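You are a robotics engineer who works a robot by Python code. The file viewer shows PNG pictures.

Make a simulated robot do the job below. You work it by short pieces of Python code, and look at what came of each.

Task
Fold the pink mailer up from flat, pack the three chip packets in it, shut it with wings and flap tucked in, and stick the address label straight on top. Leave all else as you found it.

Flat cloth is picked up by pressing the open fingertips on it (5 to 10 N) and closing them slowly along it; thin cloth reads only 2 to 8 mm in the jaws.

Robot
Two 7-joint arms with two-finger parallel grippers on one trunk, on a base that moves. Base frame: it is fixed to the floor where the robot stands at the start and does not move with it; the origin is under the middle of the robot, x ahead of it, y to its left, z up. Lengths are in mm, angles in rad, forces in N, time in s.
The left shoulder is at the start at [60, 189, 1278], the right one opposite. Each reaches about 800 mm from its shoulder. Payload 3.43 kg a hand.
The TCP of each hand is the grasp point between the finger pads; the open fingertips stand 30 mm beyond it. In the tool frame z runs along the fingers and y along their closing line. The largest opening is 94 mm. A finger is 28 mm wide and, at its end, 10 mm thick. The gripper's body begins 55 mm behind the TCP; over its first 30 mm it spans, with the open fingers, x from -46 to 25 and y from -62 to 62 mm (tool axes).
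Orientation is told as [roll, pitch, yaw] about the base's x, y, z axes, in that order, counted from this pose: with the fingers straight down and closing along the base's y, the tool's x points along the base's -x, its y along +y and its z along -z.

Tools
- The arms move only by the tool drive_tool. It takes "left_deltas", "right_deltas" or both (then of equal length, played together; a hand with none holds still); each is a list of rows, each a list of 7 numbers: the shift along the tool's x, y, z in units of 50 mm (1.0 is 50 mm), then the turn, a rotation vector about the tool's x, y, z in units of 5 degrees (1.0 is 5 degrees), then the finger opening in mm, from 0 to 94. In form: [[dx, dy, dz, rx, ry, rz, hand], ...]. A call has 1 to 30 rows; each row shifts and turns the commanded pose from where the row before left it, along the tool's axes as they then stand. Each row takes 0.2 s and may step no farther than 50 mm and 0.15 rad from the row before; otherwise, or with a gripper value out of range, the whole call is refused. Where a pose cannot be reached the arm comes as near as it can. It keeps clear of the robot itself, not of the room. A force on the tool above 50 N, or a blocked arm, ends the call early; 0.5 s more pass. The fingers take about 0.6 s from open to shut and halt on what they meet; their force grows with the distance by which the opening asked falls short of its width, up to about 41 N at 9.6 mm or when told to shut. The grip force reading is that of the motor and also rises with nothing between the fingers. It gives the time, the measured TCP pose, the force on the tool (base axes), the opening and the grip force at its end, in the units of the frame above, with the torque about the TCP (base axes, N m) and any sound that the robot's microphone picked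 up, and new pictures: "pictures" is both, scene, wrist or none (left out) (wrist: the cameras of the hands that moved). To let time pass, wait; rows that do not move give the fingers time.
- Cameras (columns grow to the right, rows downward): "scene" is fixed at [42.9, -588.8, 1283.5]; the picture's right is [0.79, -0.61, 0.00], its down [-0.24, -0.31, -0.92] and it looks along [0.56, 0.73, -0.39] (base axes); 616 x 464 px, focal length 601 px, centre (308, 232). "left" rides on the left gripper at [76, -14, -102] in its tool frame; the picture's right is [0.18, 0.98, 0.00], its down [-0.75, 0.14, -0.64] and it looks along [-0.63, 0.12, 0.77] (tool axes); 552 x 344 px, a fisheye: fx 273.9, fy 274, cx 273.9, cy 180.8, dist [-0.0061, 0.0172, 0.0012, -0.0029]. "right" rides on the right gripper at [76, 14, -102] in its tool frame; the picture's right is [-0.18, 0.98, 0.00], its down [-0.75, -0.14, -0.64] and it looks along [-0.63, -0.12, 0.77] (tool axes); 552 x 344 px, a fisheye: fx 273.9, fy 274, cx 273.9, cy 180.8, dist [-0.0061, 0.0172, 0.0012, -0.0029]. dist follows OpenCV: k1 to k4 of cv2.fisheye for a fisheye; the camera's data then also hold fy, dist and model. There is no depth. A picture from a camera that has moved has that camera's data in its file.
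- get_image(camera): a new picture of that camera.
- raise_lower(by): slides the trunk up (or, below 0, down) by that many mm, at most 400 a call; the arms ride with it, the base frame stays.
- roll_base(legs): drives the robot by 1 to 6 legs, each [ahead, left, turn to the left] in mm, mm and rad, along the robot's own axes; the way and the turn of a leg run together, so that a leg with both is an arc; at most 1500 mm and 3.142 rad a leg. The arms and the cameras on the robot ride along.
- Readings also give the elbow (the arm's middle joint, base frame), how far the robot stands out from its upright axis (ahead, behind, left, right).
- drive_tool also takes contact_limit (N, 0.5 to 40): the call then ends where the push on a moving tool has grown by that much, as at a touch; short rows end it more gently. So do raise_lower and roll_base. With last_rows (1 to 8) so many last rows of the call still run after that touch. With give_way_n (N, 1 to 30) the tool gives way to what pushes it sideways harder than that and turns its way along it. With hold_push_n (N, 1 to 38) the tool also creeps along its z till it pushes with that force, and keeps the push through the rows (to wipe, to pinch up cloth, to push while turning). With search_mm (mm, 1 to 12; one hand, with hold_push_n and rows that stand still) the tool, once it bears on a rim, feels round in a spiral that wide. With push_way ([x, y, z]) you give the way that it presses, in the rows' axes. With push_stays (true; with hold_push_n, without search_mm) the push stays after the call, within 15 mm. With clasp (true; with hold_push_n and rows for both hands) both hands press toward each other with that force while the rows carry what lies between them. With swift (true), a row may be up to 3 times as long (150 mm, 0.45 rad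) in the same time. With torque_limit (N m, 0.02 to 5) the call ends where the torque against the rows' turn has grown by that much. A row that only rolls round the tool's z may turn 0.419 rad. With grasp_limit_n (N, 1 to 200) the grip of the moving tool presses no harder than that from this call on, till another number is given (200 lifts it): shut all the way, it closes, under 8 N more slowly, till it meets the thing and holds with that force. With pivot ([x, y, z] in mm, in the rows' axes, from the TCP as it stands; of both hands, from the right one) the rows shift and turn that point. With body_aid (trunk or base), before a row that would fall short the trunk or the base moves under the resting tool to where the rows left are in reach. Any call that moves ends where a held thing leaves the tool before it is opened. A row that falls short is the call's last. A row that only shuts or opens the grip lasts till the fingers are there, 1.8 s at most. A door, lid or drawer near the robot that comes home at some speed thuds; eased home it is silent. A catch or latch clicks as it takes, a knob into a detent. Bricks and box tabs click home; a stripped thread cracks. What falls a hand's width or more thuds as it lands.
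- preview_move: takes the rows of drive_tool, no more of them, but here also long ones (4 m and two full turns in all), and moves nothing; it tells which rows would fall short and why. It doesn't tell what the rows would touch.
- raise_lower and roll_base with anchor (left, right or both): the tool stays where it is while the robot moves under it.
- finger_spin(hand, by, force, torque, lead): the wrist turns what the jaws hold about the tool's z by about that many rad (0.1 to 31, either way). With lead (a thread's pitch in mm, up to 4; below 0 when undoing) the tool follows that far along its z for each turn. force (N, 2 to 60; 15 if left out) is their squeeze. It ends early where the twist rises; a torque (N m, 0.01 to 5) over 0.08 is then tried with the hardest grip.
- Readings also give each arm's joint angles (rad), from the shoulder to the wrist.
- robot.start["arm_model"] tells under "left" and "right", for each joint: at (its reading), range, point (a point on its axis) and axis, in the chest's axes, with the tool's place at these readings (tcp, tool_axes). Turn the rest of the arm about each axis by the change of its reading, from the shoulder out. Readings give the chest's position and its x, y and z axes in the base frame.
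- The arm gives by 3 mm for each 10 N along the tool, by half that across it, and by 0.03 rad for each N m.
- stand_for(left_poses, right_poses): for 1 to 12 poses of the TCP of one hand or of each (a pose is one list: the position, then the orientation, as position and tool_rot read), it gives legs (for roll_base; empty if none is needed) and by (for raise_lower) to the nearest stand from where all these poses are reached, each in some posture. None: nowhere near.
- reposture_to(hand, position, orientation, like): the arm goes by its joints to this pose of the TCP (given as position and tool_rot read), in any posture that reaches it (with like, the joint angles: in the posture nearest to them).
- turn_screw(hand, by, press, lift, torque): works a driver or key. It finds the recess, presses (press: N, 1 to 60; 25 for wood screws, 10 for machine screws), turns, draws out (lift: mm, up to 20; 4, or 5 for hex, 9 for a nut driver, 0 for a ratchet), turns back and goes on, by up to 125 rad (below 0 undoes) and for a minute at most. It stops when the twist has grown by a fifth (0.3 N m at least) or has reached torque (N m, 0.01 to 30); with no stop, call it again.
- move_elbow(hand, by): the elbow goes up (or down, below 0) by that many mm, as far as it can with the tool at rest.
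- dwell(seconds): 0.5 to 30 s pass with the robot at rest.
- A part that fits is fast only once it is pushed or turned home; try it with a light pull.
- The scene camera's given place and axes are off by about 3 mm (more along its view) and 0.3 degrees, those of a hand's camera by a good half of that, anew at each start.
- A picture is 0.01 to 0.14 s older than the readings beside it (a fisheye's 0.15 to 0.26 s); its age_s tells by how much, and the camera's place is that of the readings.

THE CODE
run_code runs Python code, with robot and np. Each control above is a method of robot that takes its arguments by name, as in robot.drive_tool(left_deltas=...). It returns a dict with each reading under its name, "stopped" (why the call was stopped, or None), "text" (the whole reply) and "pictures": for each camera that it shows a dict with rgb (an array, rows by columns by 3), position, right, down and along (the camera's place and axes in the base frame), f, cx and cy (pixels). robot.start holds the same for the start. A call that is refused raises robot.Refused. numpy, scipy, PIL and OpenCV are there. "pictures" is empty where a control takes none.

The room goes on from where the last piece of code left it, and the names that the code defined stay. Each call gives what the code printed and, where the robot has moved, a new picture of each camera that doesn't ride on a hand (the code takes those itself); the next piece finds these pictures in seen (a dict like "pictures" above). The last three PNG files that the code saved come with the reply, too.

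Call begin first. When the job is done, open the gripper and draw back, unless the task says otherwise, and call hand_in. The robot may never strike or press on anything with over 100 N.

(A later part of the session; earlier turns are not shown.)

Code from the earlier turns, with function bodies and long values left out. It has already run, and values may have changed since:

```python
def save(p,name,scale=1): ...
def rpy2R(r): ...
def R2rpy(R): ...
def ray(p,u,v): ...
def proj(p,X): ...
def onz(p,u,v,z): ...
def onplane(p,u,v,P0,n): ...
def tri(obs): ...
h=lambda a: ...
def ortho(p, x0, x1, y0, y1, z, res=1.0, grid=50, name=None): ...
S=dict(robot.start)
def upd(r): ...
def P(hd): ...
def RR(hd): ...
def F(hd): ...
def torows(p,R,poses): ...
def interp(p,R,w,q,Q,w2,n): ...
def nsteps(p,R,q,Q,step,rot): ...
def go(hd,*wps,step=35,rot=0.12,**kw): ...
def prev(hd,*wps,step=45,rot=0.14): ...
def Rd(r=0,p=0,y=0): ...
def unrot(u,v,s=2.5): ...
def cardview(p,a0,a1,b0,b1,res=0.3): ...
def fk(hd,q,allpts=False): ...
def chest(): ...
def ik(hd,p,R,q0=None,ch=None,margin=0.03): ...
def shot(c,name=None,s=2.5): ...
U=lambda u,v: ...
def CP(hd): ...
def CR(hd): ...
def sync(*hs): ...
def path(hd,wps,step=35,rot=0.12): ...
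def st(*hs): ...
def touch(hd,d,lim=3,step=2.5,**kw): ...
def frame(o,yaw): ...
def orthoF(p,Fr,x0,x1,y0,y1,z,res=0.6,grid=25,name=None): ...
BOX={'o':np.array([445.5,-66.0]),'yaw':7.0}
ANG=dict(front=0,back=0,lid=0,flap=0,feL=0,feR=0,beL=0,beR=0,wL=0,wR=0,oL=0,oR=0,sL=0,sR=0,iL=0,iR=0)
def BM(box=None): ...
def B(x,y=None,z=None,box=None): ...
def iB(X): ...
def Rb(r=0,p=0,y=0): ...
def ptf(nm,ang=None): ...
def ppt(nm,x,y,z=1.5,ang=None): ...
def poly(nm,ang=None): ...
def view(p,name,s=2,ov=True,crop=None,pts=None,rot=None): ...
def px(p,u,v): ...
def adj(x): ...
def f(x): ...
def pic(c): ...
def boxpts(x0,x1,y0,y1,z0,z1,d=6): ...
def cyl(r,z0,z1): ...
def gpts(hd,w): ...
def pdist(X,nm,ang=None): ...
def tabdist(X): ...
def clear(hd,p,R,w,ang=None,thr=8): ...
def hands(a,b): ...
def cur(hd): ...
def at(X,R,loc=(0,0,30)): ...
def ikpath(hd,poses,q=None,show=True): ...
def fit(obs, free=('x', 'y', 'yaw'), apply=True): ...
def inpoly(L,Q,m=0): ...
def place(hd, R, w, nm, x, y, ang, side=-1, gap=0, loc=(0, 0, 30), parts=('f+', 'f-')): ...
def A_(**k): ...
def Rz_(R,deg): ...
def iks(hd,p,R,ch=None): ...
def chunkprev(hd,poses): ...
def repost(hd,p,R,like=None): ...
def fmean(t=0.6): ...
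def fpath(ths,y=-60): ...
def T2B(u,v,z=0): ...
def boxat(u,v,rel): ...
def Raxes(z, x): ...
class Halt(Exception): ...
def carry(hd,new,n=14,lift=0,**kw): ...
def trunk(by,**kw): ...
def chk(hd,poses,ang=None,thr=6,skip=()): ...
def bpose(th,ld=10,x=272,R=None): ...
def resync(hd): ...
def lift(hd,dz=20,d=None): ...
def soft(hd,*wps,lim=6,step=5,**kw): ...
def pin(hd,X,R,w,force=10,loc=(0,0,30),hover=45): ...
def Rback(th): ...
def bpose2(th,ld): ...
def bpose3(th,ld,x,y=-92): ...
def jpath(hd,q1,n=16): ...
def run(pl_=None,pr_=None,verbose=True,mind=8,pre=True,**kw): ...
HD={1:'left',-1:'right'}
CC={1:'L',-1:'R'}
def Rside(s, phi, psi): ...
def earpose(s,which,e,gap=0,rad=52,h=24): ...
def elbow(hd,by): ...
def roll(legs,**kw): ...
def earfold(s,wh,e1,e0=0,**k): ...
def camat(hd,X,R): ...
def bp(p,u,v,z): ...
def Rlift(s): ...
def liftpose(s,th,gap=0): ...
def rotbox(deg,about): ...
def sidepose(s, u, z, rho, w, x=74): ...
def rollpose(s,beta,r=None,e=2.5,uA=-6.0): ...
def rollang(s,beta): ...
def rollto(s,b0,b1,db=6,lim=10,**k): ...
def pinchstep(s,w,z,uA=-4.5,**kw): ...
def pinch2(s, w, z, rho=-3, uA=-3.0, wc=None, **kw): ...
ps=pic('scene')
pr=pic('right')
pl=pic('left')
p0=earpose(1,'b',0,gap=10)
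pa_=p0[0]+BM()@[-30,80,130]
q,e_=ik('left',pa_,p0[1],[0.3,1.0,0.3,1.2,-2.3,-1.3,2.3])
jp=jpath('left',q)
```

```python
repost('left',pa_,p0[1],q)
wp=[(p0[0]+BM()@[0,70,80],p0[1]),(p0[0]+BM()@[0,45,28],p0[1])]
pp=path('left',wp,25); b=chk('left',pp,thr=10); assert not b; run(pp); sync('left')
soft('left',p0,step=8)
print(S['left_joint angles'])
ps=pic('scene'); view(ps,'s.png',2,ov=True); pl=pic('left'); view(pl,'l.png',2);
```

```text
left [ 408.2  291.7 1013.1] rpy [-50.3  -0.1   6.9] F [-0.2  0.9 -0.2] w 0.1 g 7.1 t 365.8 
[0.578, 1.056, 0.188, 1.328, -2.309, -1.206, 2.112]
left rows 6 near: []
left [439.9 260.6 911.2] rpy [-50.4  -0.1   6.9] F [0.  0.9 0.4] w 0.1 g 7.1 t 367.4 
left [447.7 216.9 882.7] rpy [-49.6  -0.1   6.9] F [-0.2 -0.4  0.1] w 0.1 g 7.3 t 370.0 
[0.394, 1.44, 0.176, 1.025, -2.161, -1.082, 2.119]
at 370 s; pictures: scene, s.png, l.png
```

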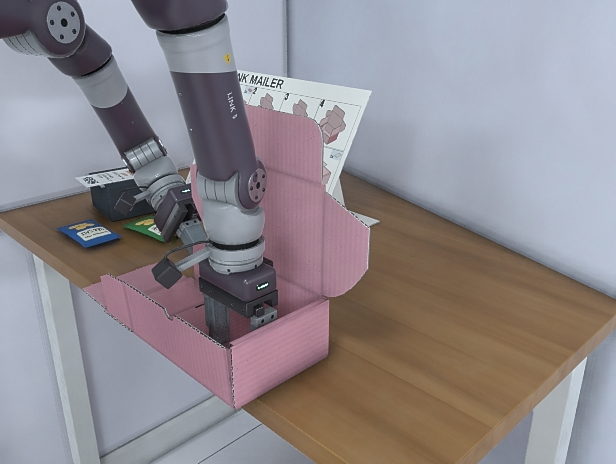

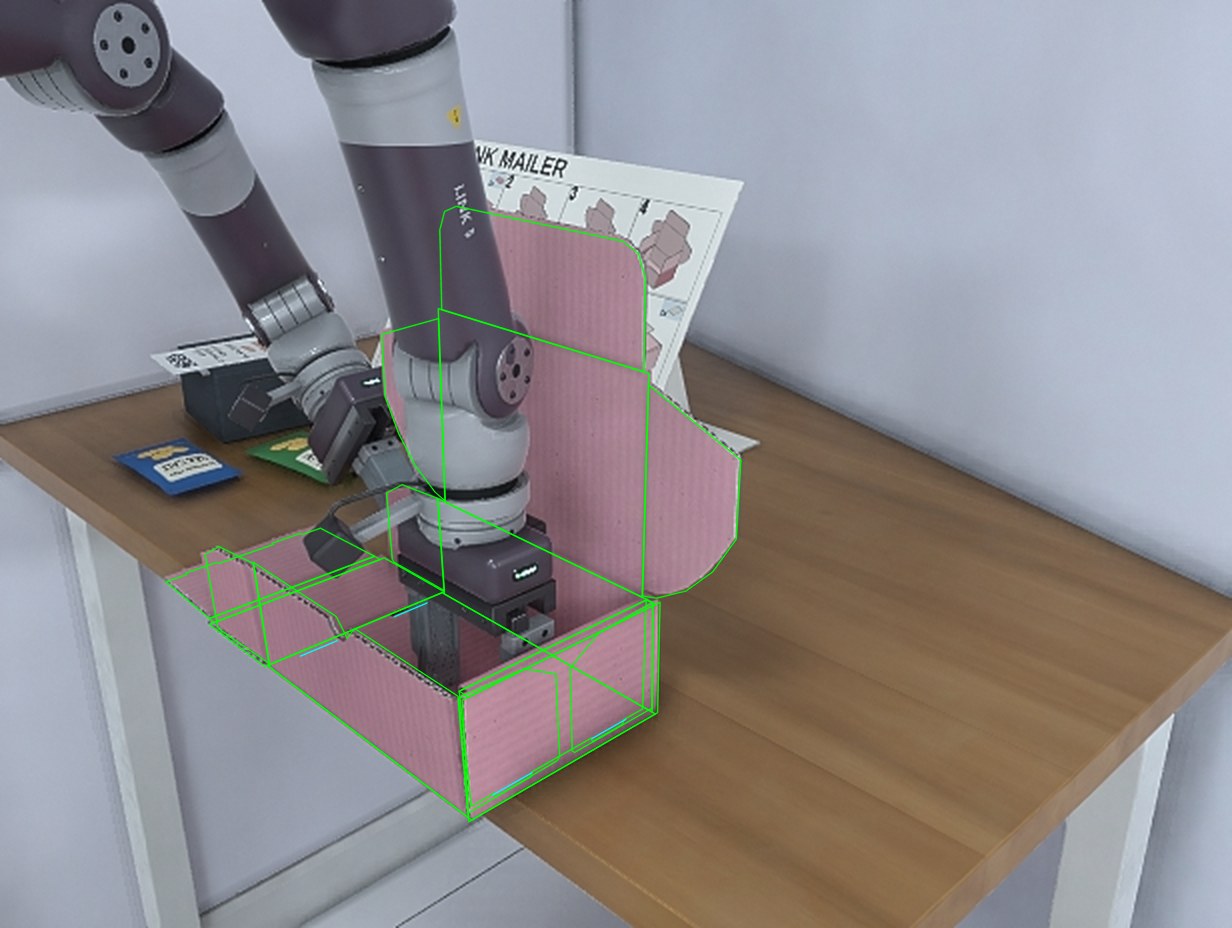

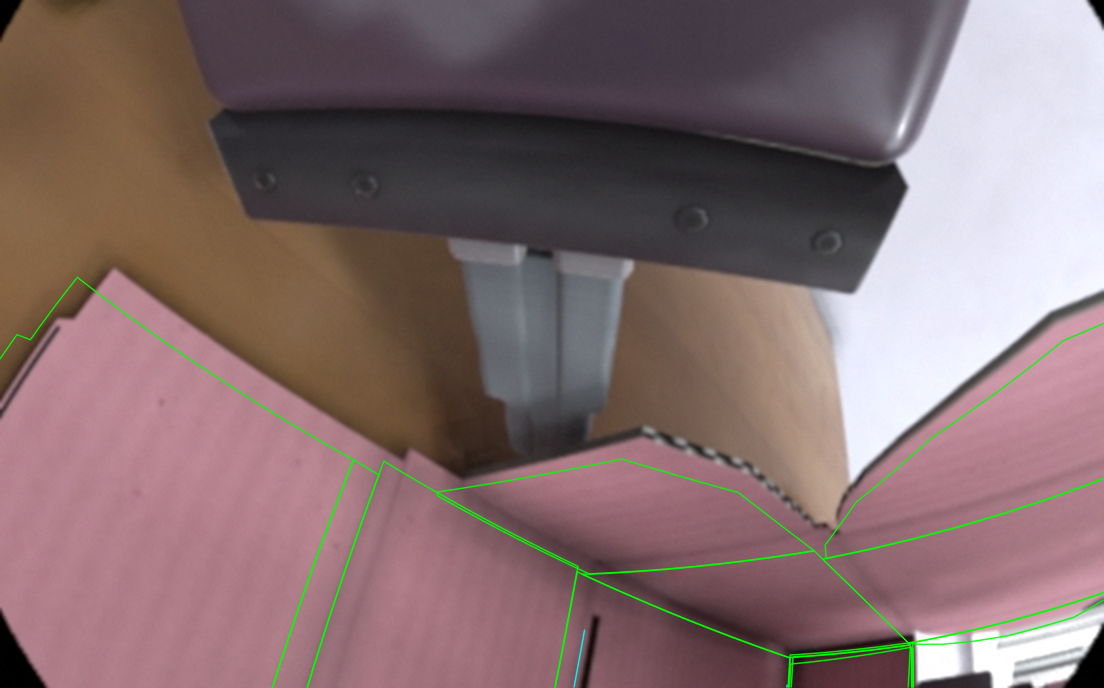

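```python
TRUE=dict(BOX)
fit([(pl,114,268,'iL',143,281,3),(pl,408,450,'oL',150,195,3),(pl,596,617,'base',129,106.5,3),(pl,645,430,'beL',211,180),(pl,462,475,'beL',152,180)],('x','y'))
earfold(1,'b',131)
ANG['beL']=131
pl=pic('left'); view(pl,'l1.png',2)
go('left',*[earpose(1,'b',e) for e in(118,105,92,80,70)],step=10)
go('left',(CP('left')+BM()@[-10,45,35],None))
ANG['beL']=89
ps=pic('scene'); view(ps,'s.png',2,ov=True,crop=(60,200,400,464)); pl=pic('left'); view(pl,'l.png',2);
```

```text
fit [304.8   6.2] 6.9 {} res [0.5 1.3 1.4 2.2 1.6]
36 [ 1.8  0.4 -1.1]
83 [ 0.7  1.3 -0.2]
131 [-0.6  2.2  0. ]
left [382.1 177.1 887.6] rpy [-37.1 -13.   16.7] F [-0.1 -0.5  0.2] w 0.1 g 7.0 t 377.9 
left [368.1 221.7 924.5] rpy [-37.1 -13.1  16.7] F [-0.2 -0.2 -0.3] w 0.1 g 7.3 t 378.8
at 379 s; pictures: scene, l1.png, s.png, l.png
```

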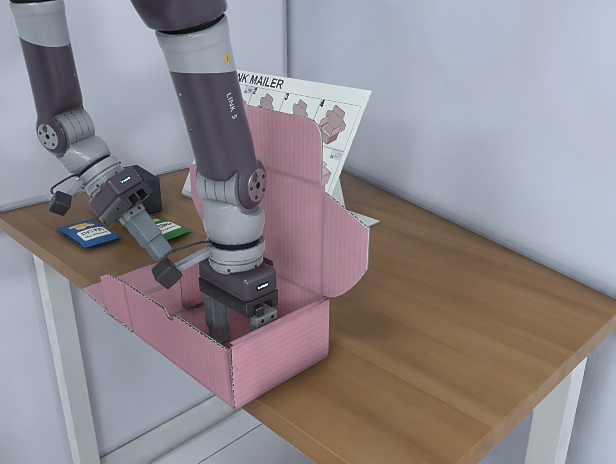

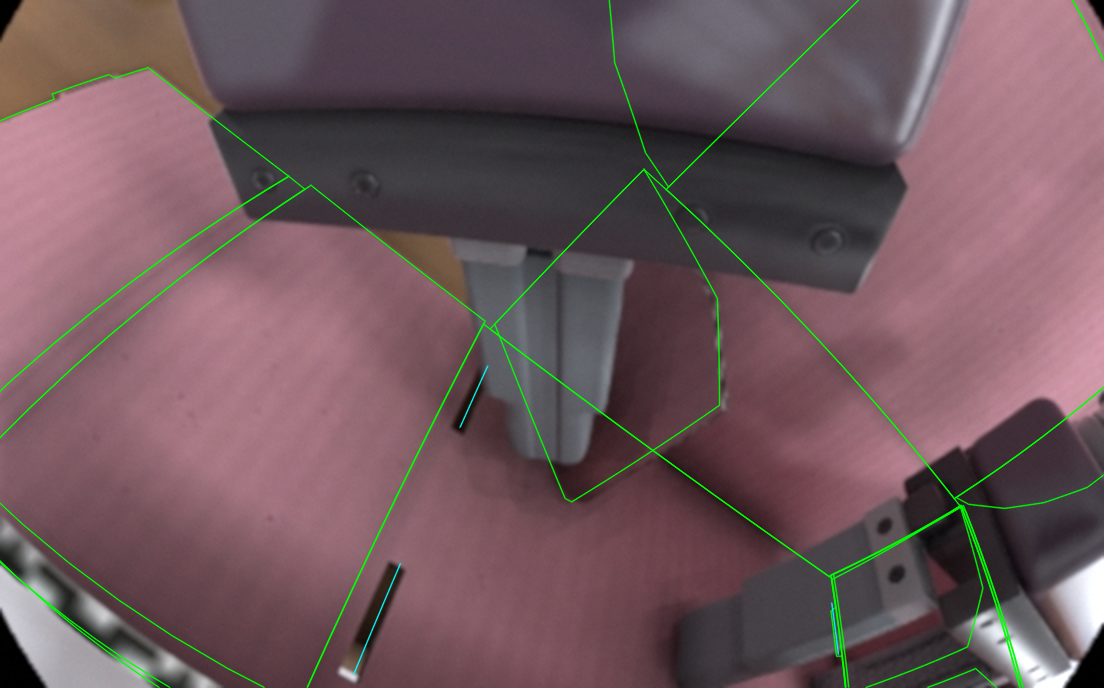

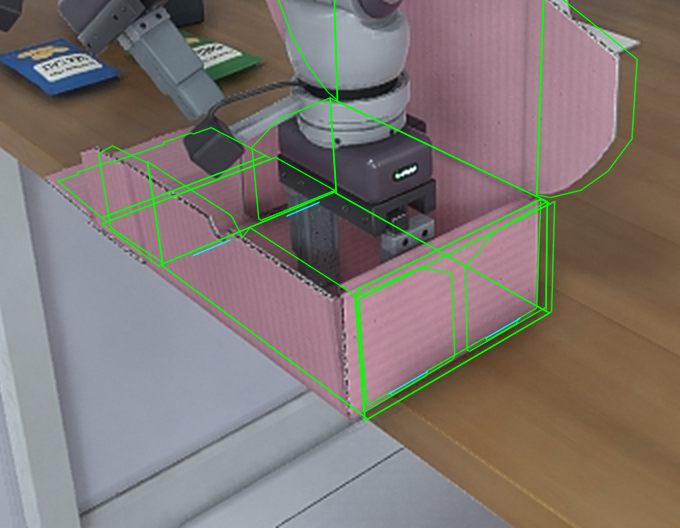

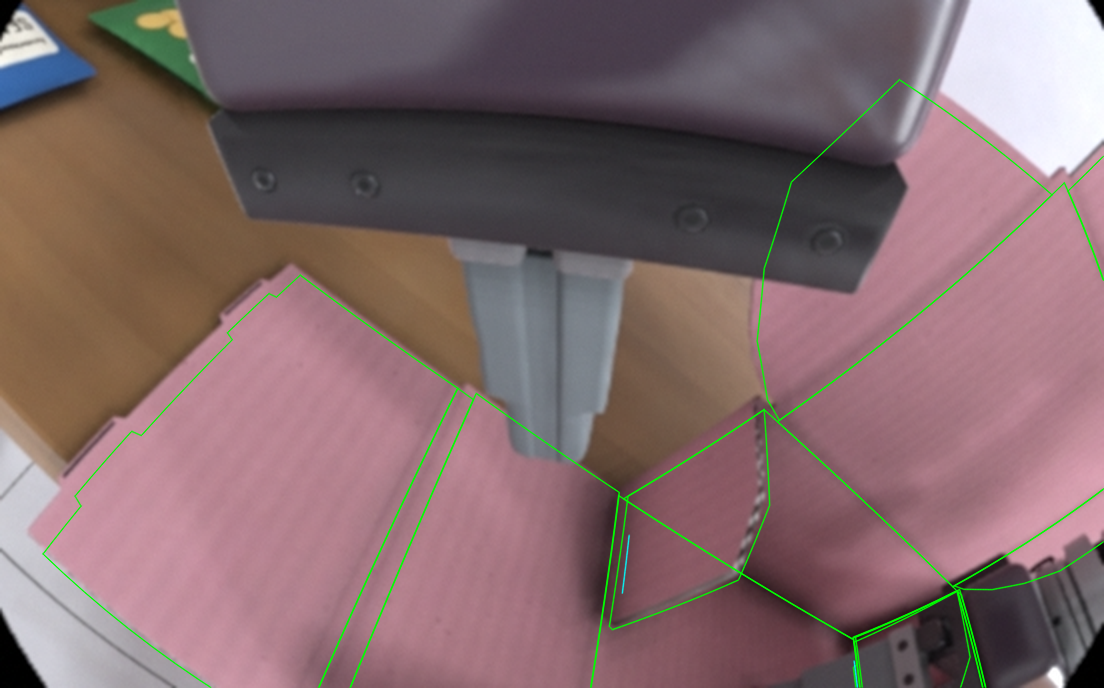

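```python
BOX['o']=np.array([302.5,9.0])
p0=earpose(1,'f',0,gap=13)
wp=[(p0[0]+BM()@[50,75,100],p0[1]),(p0[0]+BM()@[-5,60,55],p0[1]),(p0[0]+BM()@[0,25,15],p0[1])]
pp=path('left',wp,25); b=chk('left',pp,thr=6); assert not b; run(pp); sync('left')
soft('left',p0,step=8)
earfold(1,'f',134)
go('left',*[earpose(1,'f',e) for e in(118,105,92,80,70)],step=10)
go('left',(CP('left')+BM()@[10,30,70],None))
ANG['feL']=89
Rv=Rside(1,22,0); pv=camat('left',B(-10,112,270),Rv)
pp=path('left',[(pv,Rv,94)],25); b=chk('left',pp,thr=10); assert not b; run(pp)
pl=pic('left'); view(pl,'l.png',4,ov=False,crop=(120,110,440,344)); ps=pic('scene'); view(ps,'s.png',2,ov=True,crop=(60,200,400,464));
```

```text
left rows 11 near: []
left [248.  206.6 903.2] rpy [-31.9   0.3   7. ] F [-0.3  0.4 -0.1] w 0.1 g 7.7 t 381.5 
left [253.  184.2 889.1] rpy [-31.9  -0.3   7.2] F [-0.8 -0.6 -0.8] w 0.1 g 6.7 t 383.0 
45 [-1.7 -0.1  0.7]
89 [-1.2  1.1 -1.5]
134 [ 0.2  0.7 -0.6]
left [327.7 171.6 889.9] rpy [-32.   -0.3   6.7] F [ 0.2 -0.2 -0.6] w 0.1 g 6.9 t 391.7 
left [333.5 202.3 959. ] rpy [-31.9  -0.3   7. ] F [ 0.3  0.8 -0.7] w 0.1 g 7.3 t 392.7 
left rows 5 near: []
left [ 356.6  103.7 1009.4] rpy [-22.2  -0.1   6.6] F [ 0.5 -0.5 -0.1] w 93.8 g 0.2 t 394.2
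at 394 s; pictures: scene, l.png, s.png
```

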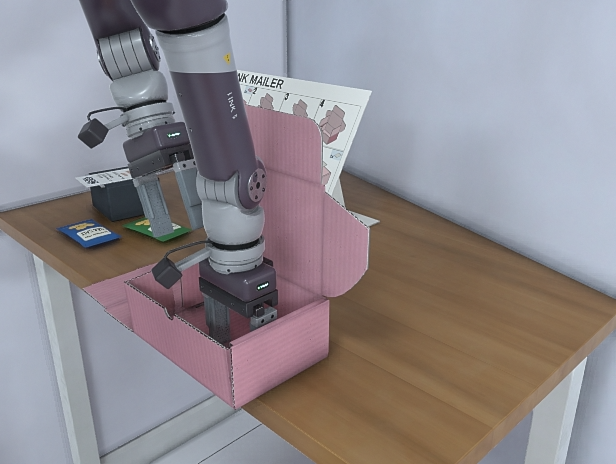

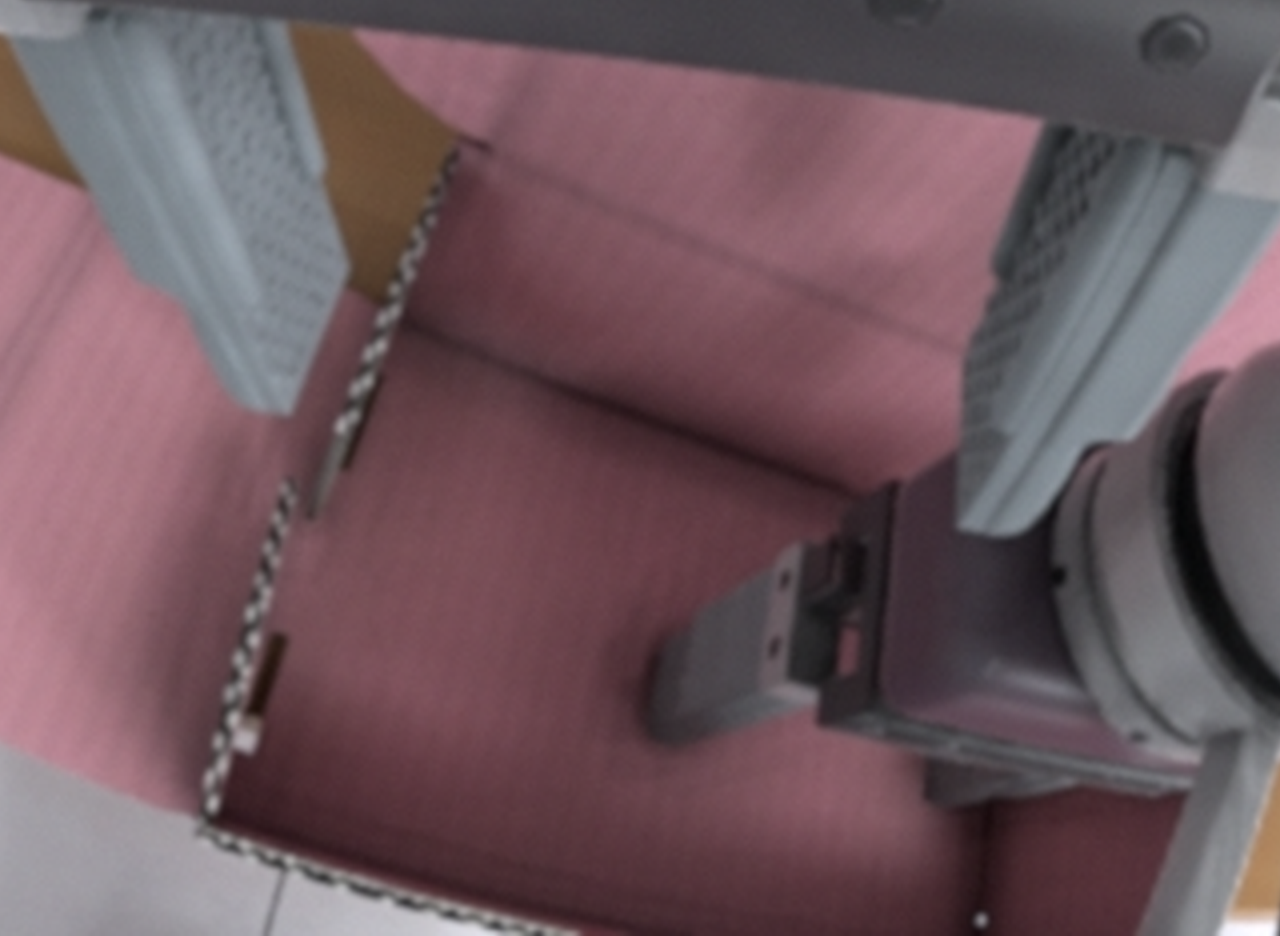

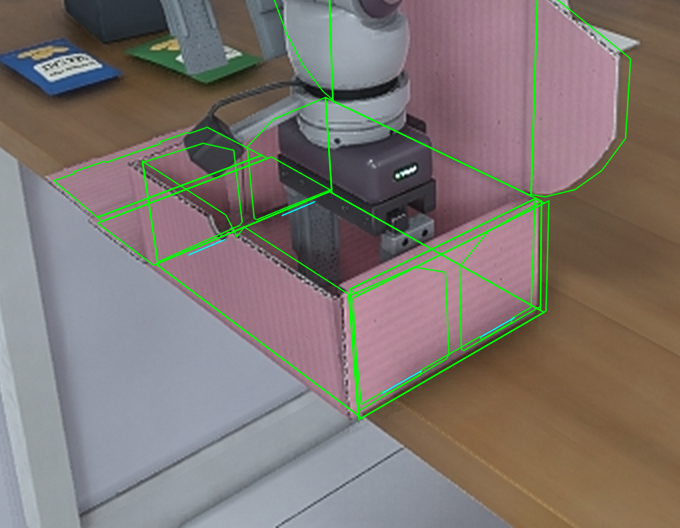

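```python
for nm,u,v,z in[('rear hinge top',457,150,81.5),('rear tip',343,428,64.5),('front tip',288,484,64.5),('front hinge',205,828,81.5),('slot rear a',376,378,3),('slot rear b',346,467,3),('slot front a',279,635,3),('slot front b',245,752,3),('front wall top',560,934,82.5),('back crease',410,330,3),('back crease',850,493,3),('oL front',190,815,3),('oL front',10,750,3),('oL rear',80,187,3)]:
    print(nm,bp(pl,u,v,z))
```

```text
rear hinge top [144.8 109.   81.5]
rear tip [ 80.3 110.7  64.5]
front tip [ 64.6 117.2  64.5]
front hinge [ -4.5 111.6  81.5]
slot rear a [124.9 106.1   3. ]
slot rear b [ 97.3 105.8   3. ]
slot front a [ 49.  108.2   3. ]
slot front b [ 18.7 107.3   3. ]
front wall top [-5.7 50.4 82.5]
back crease [142.8 101.7   3. ]
back crease [141.5 -40.5   3. ]
oL front [ -0.1 115.    3. ]
oL front [ -1.6 158.7   3. ]
oL rear [144.9 205.3   3. ]
at 394 s; pictures: none, as the robot has not moved
```

```python
BOX['o']=np.array([300.0,9.5]); ANG.update(feL=85,beL=88.5)
p0=earpose(1,'f',70)
pp=path('left',[(p0[0]+BM()@[5,45,95],p0[1],0),(p0[0]+BM()@[0,22,25],p0[1],0)],25); b=chk('left',pp,thr=8); assert not b; run(pp); sync('left')
soft('left',p0,step=8)
earfold(1,'f',138,70)
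go('left',*[earpose(1,'f',e) for e in(118,105,92,80,70)],step=10)
go('left',(CP('left')+BM()@[10,30,70],None))
pv=camat('left',B(-10,112,270),Rv)
pp=path('left',[(pv,Rv,94)],25); b=chk('left',pp,thr=10); assert not b; run(pp)
pl=pic('left'); view(pl,'l.png',4,ov=False,crop=(120,110,440,344));
```

```text
left rows 8 near: []
left [323.3 195.3 914.1] rpy [-32.   -0.1   6.9] F [-0.2  0.1  0.2] w 60.6 g 0.4 t 396.4 
left [322.1 171.6 892.6] rpy [-32.    0.1   7.2] F [ 0.1 -0.3 -0.5] w 27.4 g 0.1 t 398.6 
93 [ 0.  -0.8 -0.1]
115 [-0.9  0.8  0.8]
138 [ 0.9  1.7 -0.3]
left [324.5 172.7 890.6] rpy [-32.2  -0.1   7. ] F [ 0.7 -0.1 -0.5] w 0.0 g 28.3 t 404.8 
left [328.9 201.5 959.7] rpy [-32.1  -0.2   7.2] F [-0.4 -0.2  0.6] w 0.0 g 28.4 t 405.8 
left rows 5 near: []
left [ 356.   102.6 1009.8] rpy [-22.1   0.1   7. ] F [ 0.6 -0.1  0.4] w 94.0 g 0.1 t 407.9
at 408 s; pictures: scene, l.png
```

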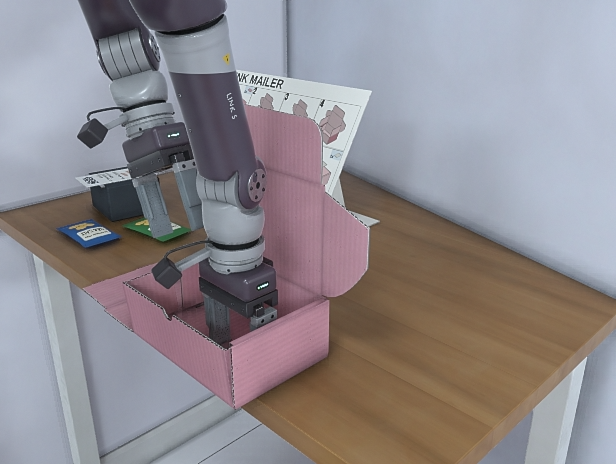

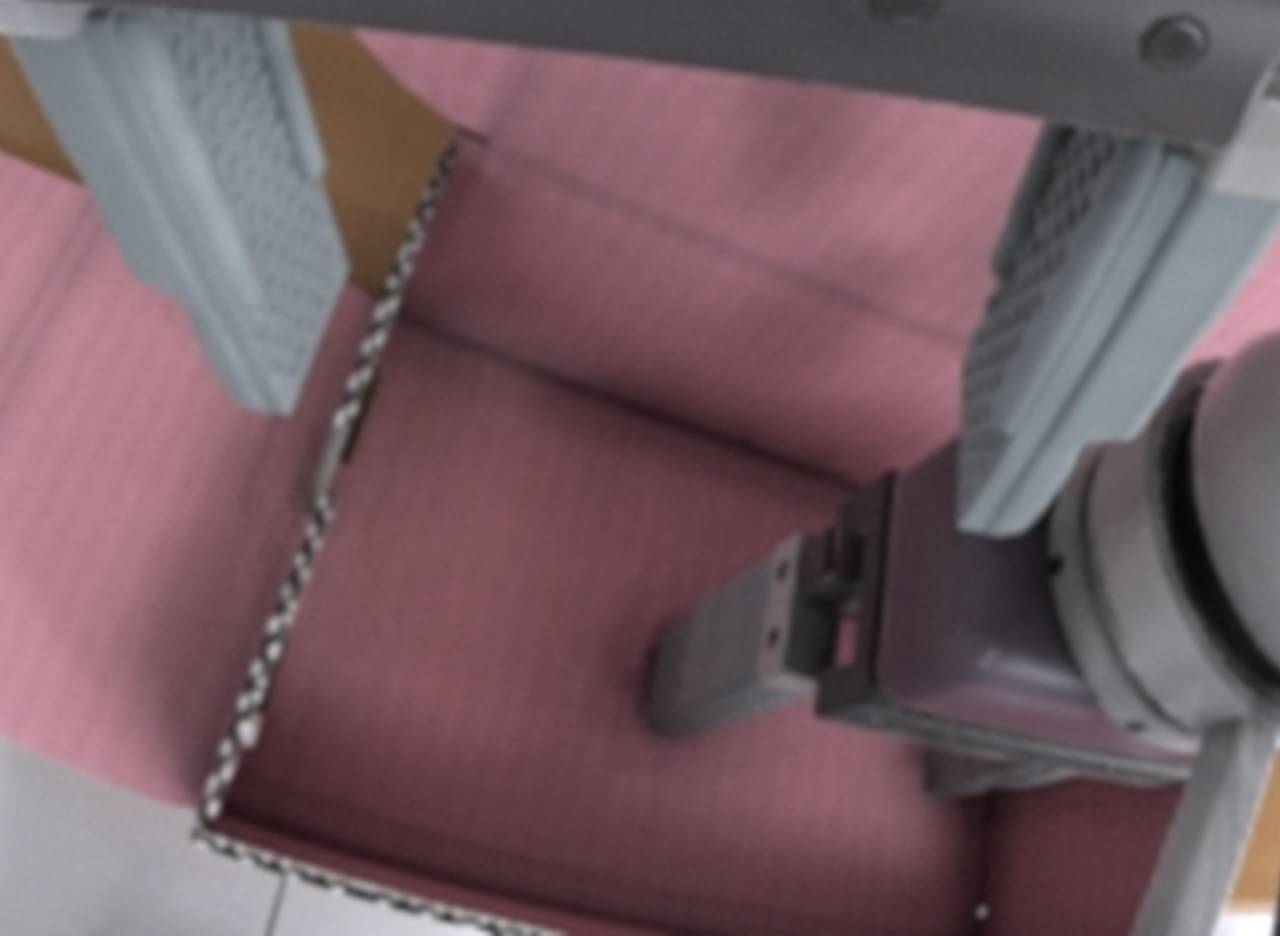

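```python
ANG.update(feL=92,front=87.5); BOX['o']=np.array([299.5,9.5])
go('left',(None,None,0),(None,None,0),(None,None,0),grasp_limit_n=200)
p0=liftpose(1,0,gap=8); Rm=Rb(0,-28,-36)
def Rlift(s): return Rb(0,-42,-s*(18 if s<0 else 26))
p0=liftpose(1,0,gap=8)
wp=[(at(B(20,200,110),Rside(1,25,15)),Rside(1,25,15),0),(at(B(-34,185,30),Rm),Rm,0),(p0[0]+BM()@[-33,5,12],p0[1],0)]
ap=path('left',wp,25); b=chk('left',ap,thr=9)
pp=[liftpose(1,th) for th in(0,15,30,45,60,75,86)]
for th,p in zip((0,15,30,45,60,75,86),pp): print(th,iB(p[0]+p[1][:,2]*30),[c for c in clear('left',*p,A_(oL=th),9) if not(c.startswith('f') and 'oL' in c)])
chunkprev('left',ap+[p0]+pp)
```

```text
left [ 356.3  102.2 1009.7] rpy [-22.1   0.1   7. ] F [-0.3  0.4 -0.1] w 0.0 g 31.7 t 409.3 
left rows 16 near: []
0 [  5.  170.  -36.9] ['f+/table 8', 'f+/sL 6']
15 [  5.  176.  -13.7] ['f+/table 8', 'f+/sL 1', 'f+/iL 5']
30 [  5.  175.4   7.2] ['f+/sL 3', 'f+/iL 4', 'f-/sL 7', 'body/iL 9']
45 [  5.  170.3  24.4] ['f+/sL 5', 'f+/iL 7', 'f-/sL 5', 'f-/iL 8', 'body/iL -1']
60 [  9.  160.1  39.6] ['f+/sL 7', 'f+/iL 8', 'f-/sL 3', 'f-/iL 6', 'body/iL 4']
75 [  9.  144.9  51.2] ['f-/sL 3', 'f-/iL 7']
86 [  9.  133.5  56.3] ['f-/feL 8', 'f-/sL 5', 'f-/iL 7']
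every row is in reach
at 409 s; pictures: scene
```

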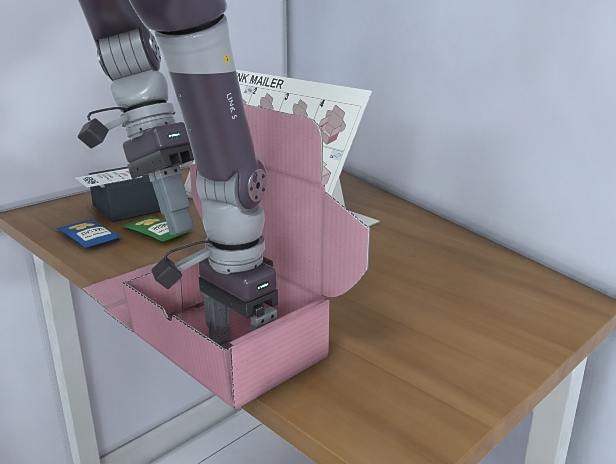

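```python
def liftpose(s,th,gap=0):
    R=Rlift(s); nm='o'+CC[s]
    return (place(HD[s],R,0,nm,2 if th<55 else 8,s*170,A_(**{nm:th}),gap=gap),R,0)
p0=liftpose(1,0,gap=8)
wp=[(at(B(20,200,110),Rside(1,25,15)),Rside(1,25,15),0),(at(B(-34,185,30),Rm),Rm,0),(p0[0]+BM()@[-33,5,12],p0[1],0)]
ap=path('left',wp,25); b=chk('left',ap,thr=9); assert not b
run(ap); sync('left')
soft('left',p0,step=7); assert not S['bad']
soft('left',*[liftpose(1,t) for t in (0,10,20)],lim=10,step=6); assert not S['bad']
for seg in([30,45],[60]):
    go('left',*[liftpose(1,t) for t in seg],step=7,verbose=False); print(seg[-1],BM().T@F('left'),F('right'))
ANG['oL']=58
ps=pic('scene'); view(ps,'s.png',2,ov=True); pl=pic('left'); view(pl,'l.png',2);
```

```text
left rows 16 near: []
left [225.8 185.9 834.3] rpy [  0.1 -41.7 -19.3] F [-0.4 -0.1  0. ] w 0.0 g 31.7 t 413.0 
left [262.8 183.6 820.5] rpy [ -0.2 -41.9 -18.9] F [ 0.1  0.7 -0.5] w 0.0 g 31.7 t 415.0 
left [261.8 191.3 855.7] rpy [ -0.3 -41.9 -18.9] F [-1.6  1.  -1.3] w 0.0 g 32.1 t 417.0 
45 [-1.1 -0.8 -2.3] [-0.1 -0.1 16.8]
60 [-2.7  0.  -1.6] [ 1.3  1.  15.5]
at 419 s; pictures: scene, s.png, l.png
```

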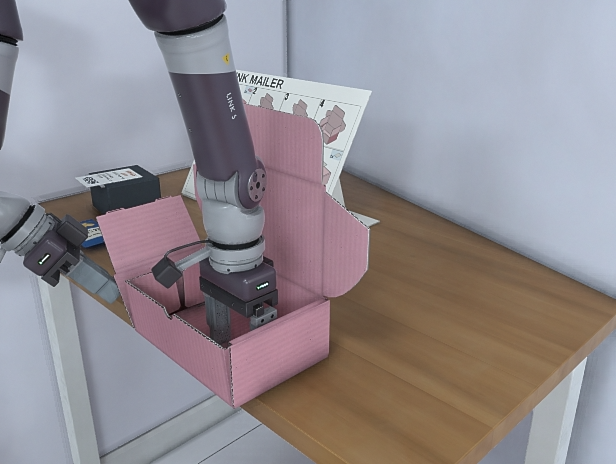

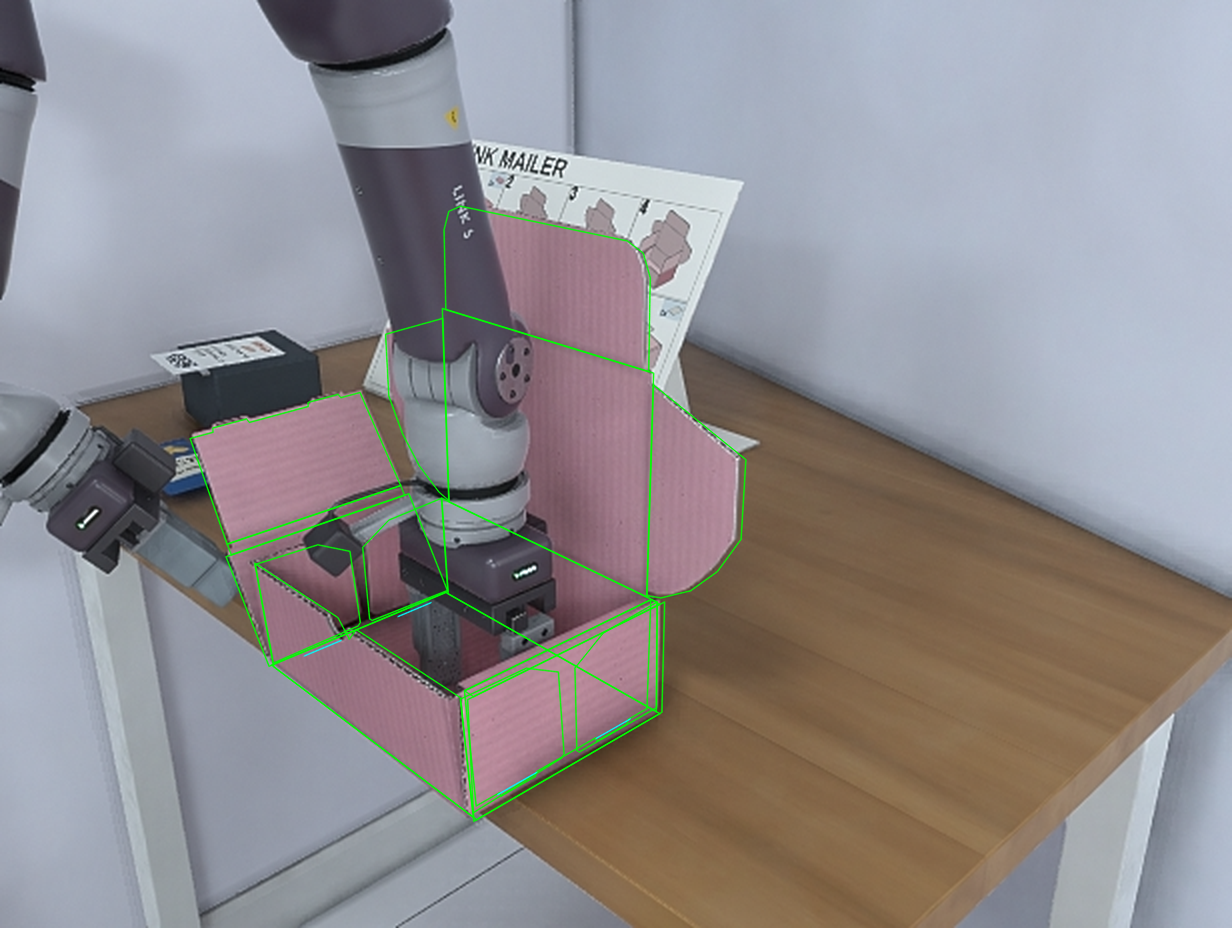

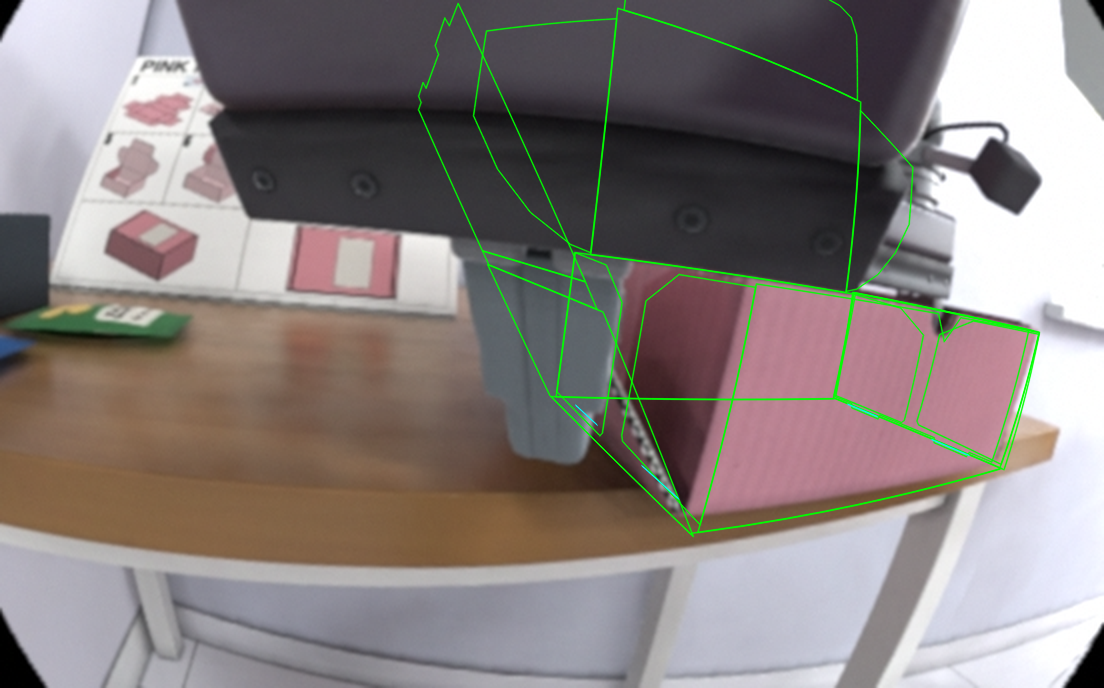

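```python
for seg in([66,74],[83]):
    go('left',*[liftpose(1,t) for t in seg],step=6,verbose=False); print(seg[-1],BM().T@F('left'),F('right'))
ANG['oL']=83
ps=pic('scene'); view(ps,'s1.png',2,ov=True,crop=(30,120,400,464))
go('left',*[liftpose(1,t) for t in (72,60,48,38)],step=9)
ANG['oL']=47
wp=[(at(B(-16,240,20),Rlift(1)),Rlift(1),0),(at(B(-18,290,65),Rm),Rm,0),(at(B(20,330,190),Rm),Rm,0)]
ap=path('left',wp,20); b=chk('left',ap,thr=8); assert not b; run(ap)
Rv=Rb(0,0,0); pv=at(B(74,300,200),Rv)
q,e_=ik('left',pv,Rv,[0.3,0.6,0.5,1.6,0,0.4,0]); print(S['left_joint angles'],np.round(q,2).tolist(),e_)
jp=jpath('left',q); b=chk('left',jp,thr=30); assert not b; print(np.array([p[0] for p in jp[::3]]))
repost('left',pv,Rv,q)
go('left',(None,None,94))
ps=pic('scene'); view(ps,'s.png',2,ov=True); pl=pic('left'); view(pl,'l.png',2);
```

```text
74 [-0.3  1.6 -1.9] [ 0.7  0.6 16.3]
83 [ 0.1  2.1 -0.8] [ 0.7  0.8 17.8]
left [263.1 188.3 878.2] rpy [ -0.3 -42.1 -18.9] F [-0.8 -0.5  0.7] w 0.0 g 31.6 t 423.2 
left rows 15 near: []
left [ 267.8  345.7 1053.5] rpy [  0.1 -28.4 -28.8] F [0.5 0.2 0.1] w 0.0 g 31.5 t 427.3 
[0.812, 0.323, 0.435, 2.157, -1.74, -0.483, 0.48] [0.35, 0.37, 0.45, 1.76, -0.0, 0.57, -0.23] 0.00028452243287409665
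left rows 16 near: []
[[ 265.7  345.2 1055.3]
 [ 298.9  389.2 1055. ]
 [ 315.8  413.1 1058.6]
 [ 322.5  409.8 1061.3]
 [ 327.3  376.9 1062.9]
 [ 336.7  316.2 1068.5]]
left [ 336.9  316.4 1069. ] rpy [0.  0.1 7.1] F [0.3 0.  0.3] w 0.0 g 31.8 t 429.6 
[0.349, 0.499, 0.175, 1.941, 0.0, 0.524, -0.225]
left [ 337.4  316.9 1068.6] rpy [-0.2  0.1  7.1] F [ 0.2  0.  -0.1] w 94.1 g 0.0 t 430.6
at 431 s; pictures: scene, s1.png, s.png, l.png
```

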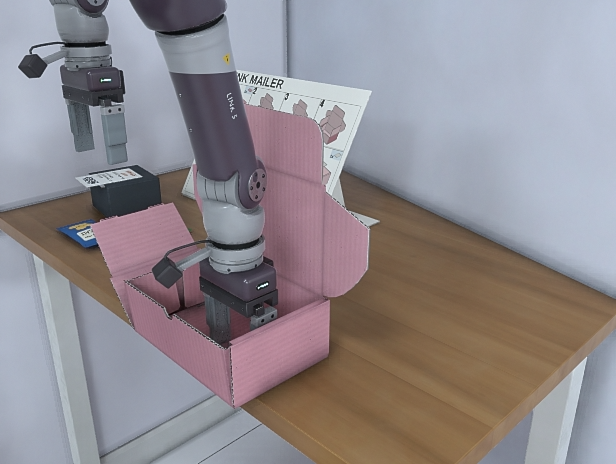

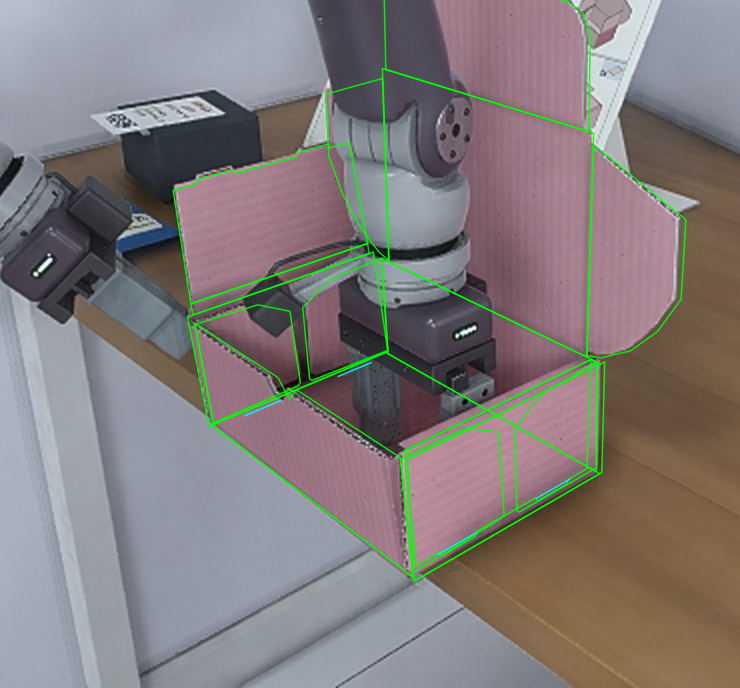

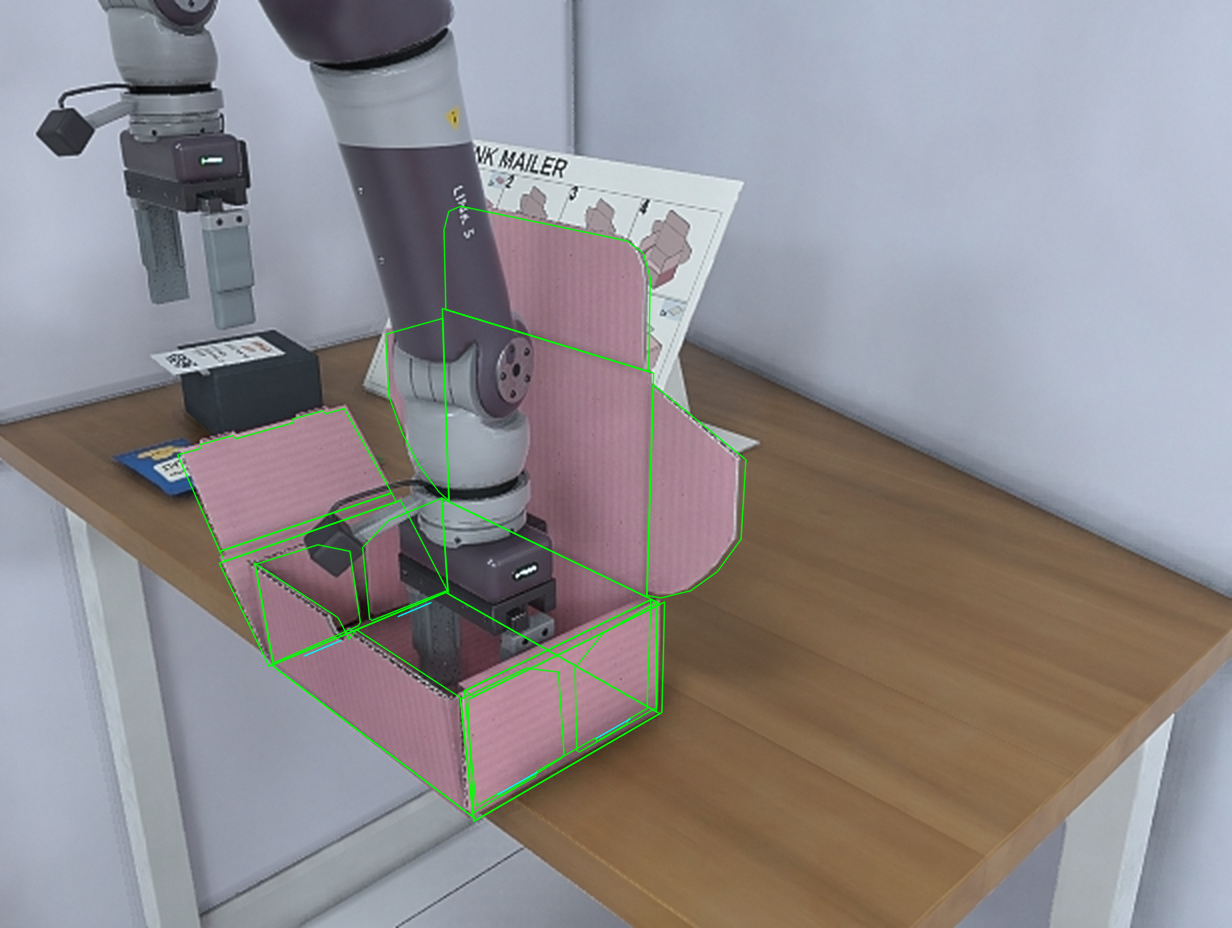

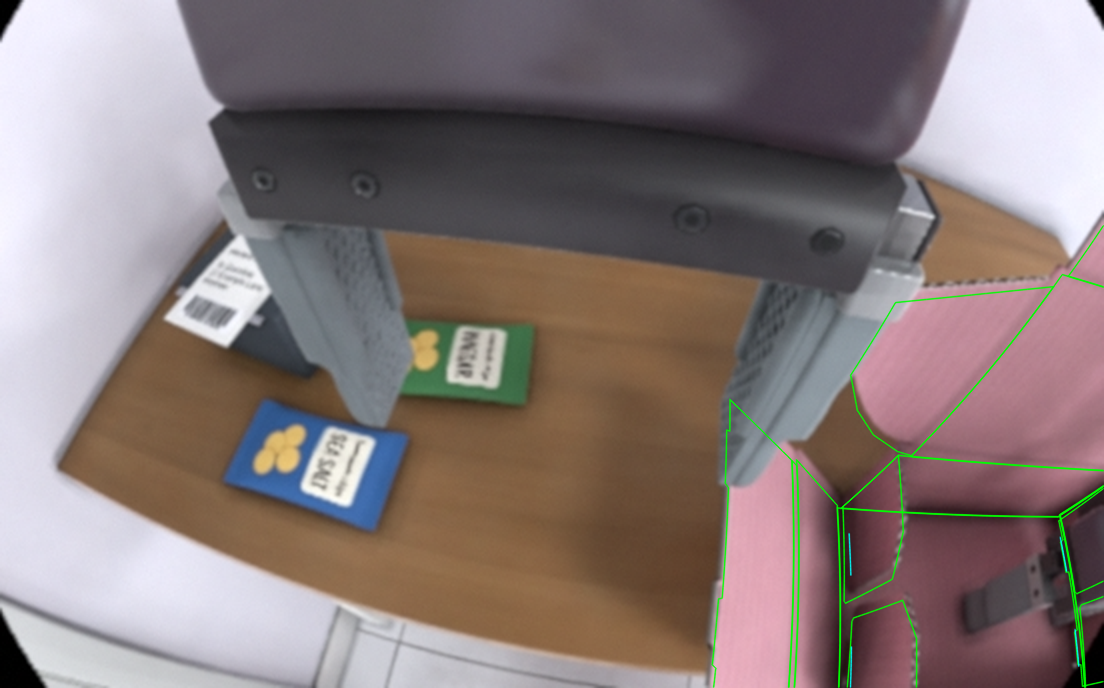

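```python
lift('right',18)
go('right',(at(B(70,-50,24),Rb()),Rb(),30),(at(B(70,-64,24),Rb()),Rb(),30),verbose=False)
pin('right',B(70,-64,3),Rb(),30,14,hover=20)
ph1=[sidepose(1,u,z,10,94) for u,z in[(-145,100),(-120,102),(-92,116),(-62,126),(-32,130),(-2,130),(20,127)]]
go('left',(ph1[0][0]+[0,0,60],ph1[0][1],94),ph1[0],step=20); sync('left')
go('left',*ph1[1:5],step=12); print(BM().T@F('left'))
go('left',*ph1[5:],rollpose(1,45),rollpose(1,60),step=8); print(BM().T@F('left'))
ANG.update(rollang(1,60))
ps=pic('scene'); view(ps,'s.png',2,ov=True,crop=(30,120,400,464)); pl=pic('left'); view(pl,'l.png',2); pr=pic('right'); view(pr,'r.png',2);
```

```text
right [376.  -45.5 872.1] rpy [0.1 0.  7. ] F [-2.7 -0.8 15.5] w 29.7 g 0.0 t 436.3 
left [336.4 326.9 957.9] rpy [-10.1   0.3   6.8] F [ 0.3 -0.8  0.1] w 94.1 g 0.1 t 438.1 
left [347.6 213.6 995.1] rpy [-10.8  -0.1   7. ] F [-1.3  1.9  6.8] w 94.0 g 0.1 t 440.9 
[-1.1  2.   6.8]
left [360.3 136.4 979.5] rpy [-12.8  -0.2   7.3] F [ 1.3 -0.3  2.8] w 83.8 g 0.3 t 444.0 
[ 1.3 -0.5  2.8]
at 444 s; pictures: scene, s.png, l.png, r.png
```

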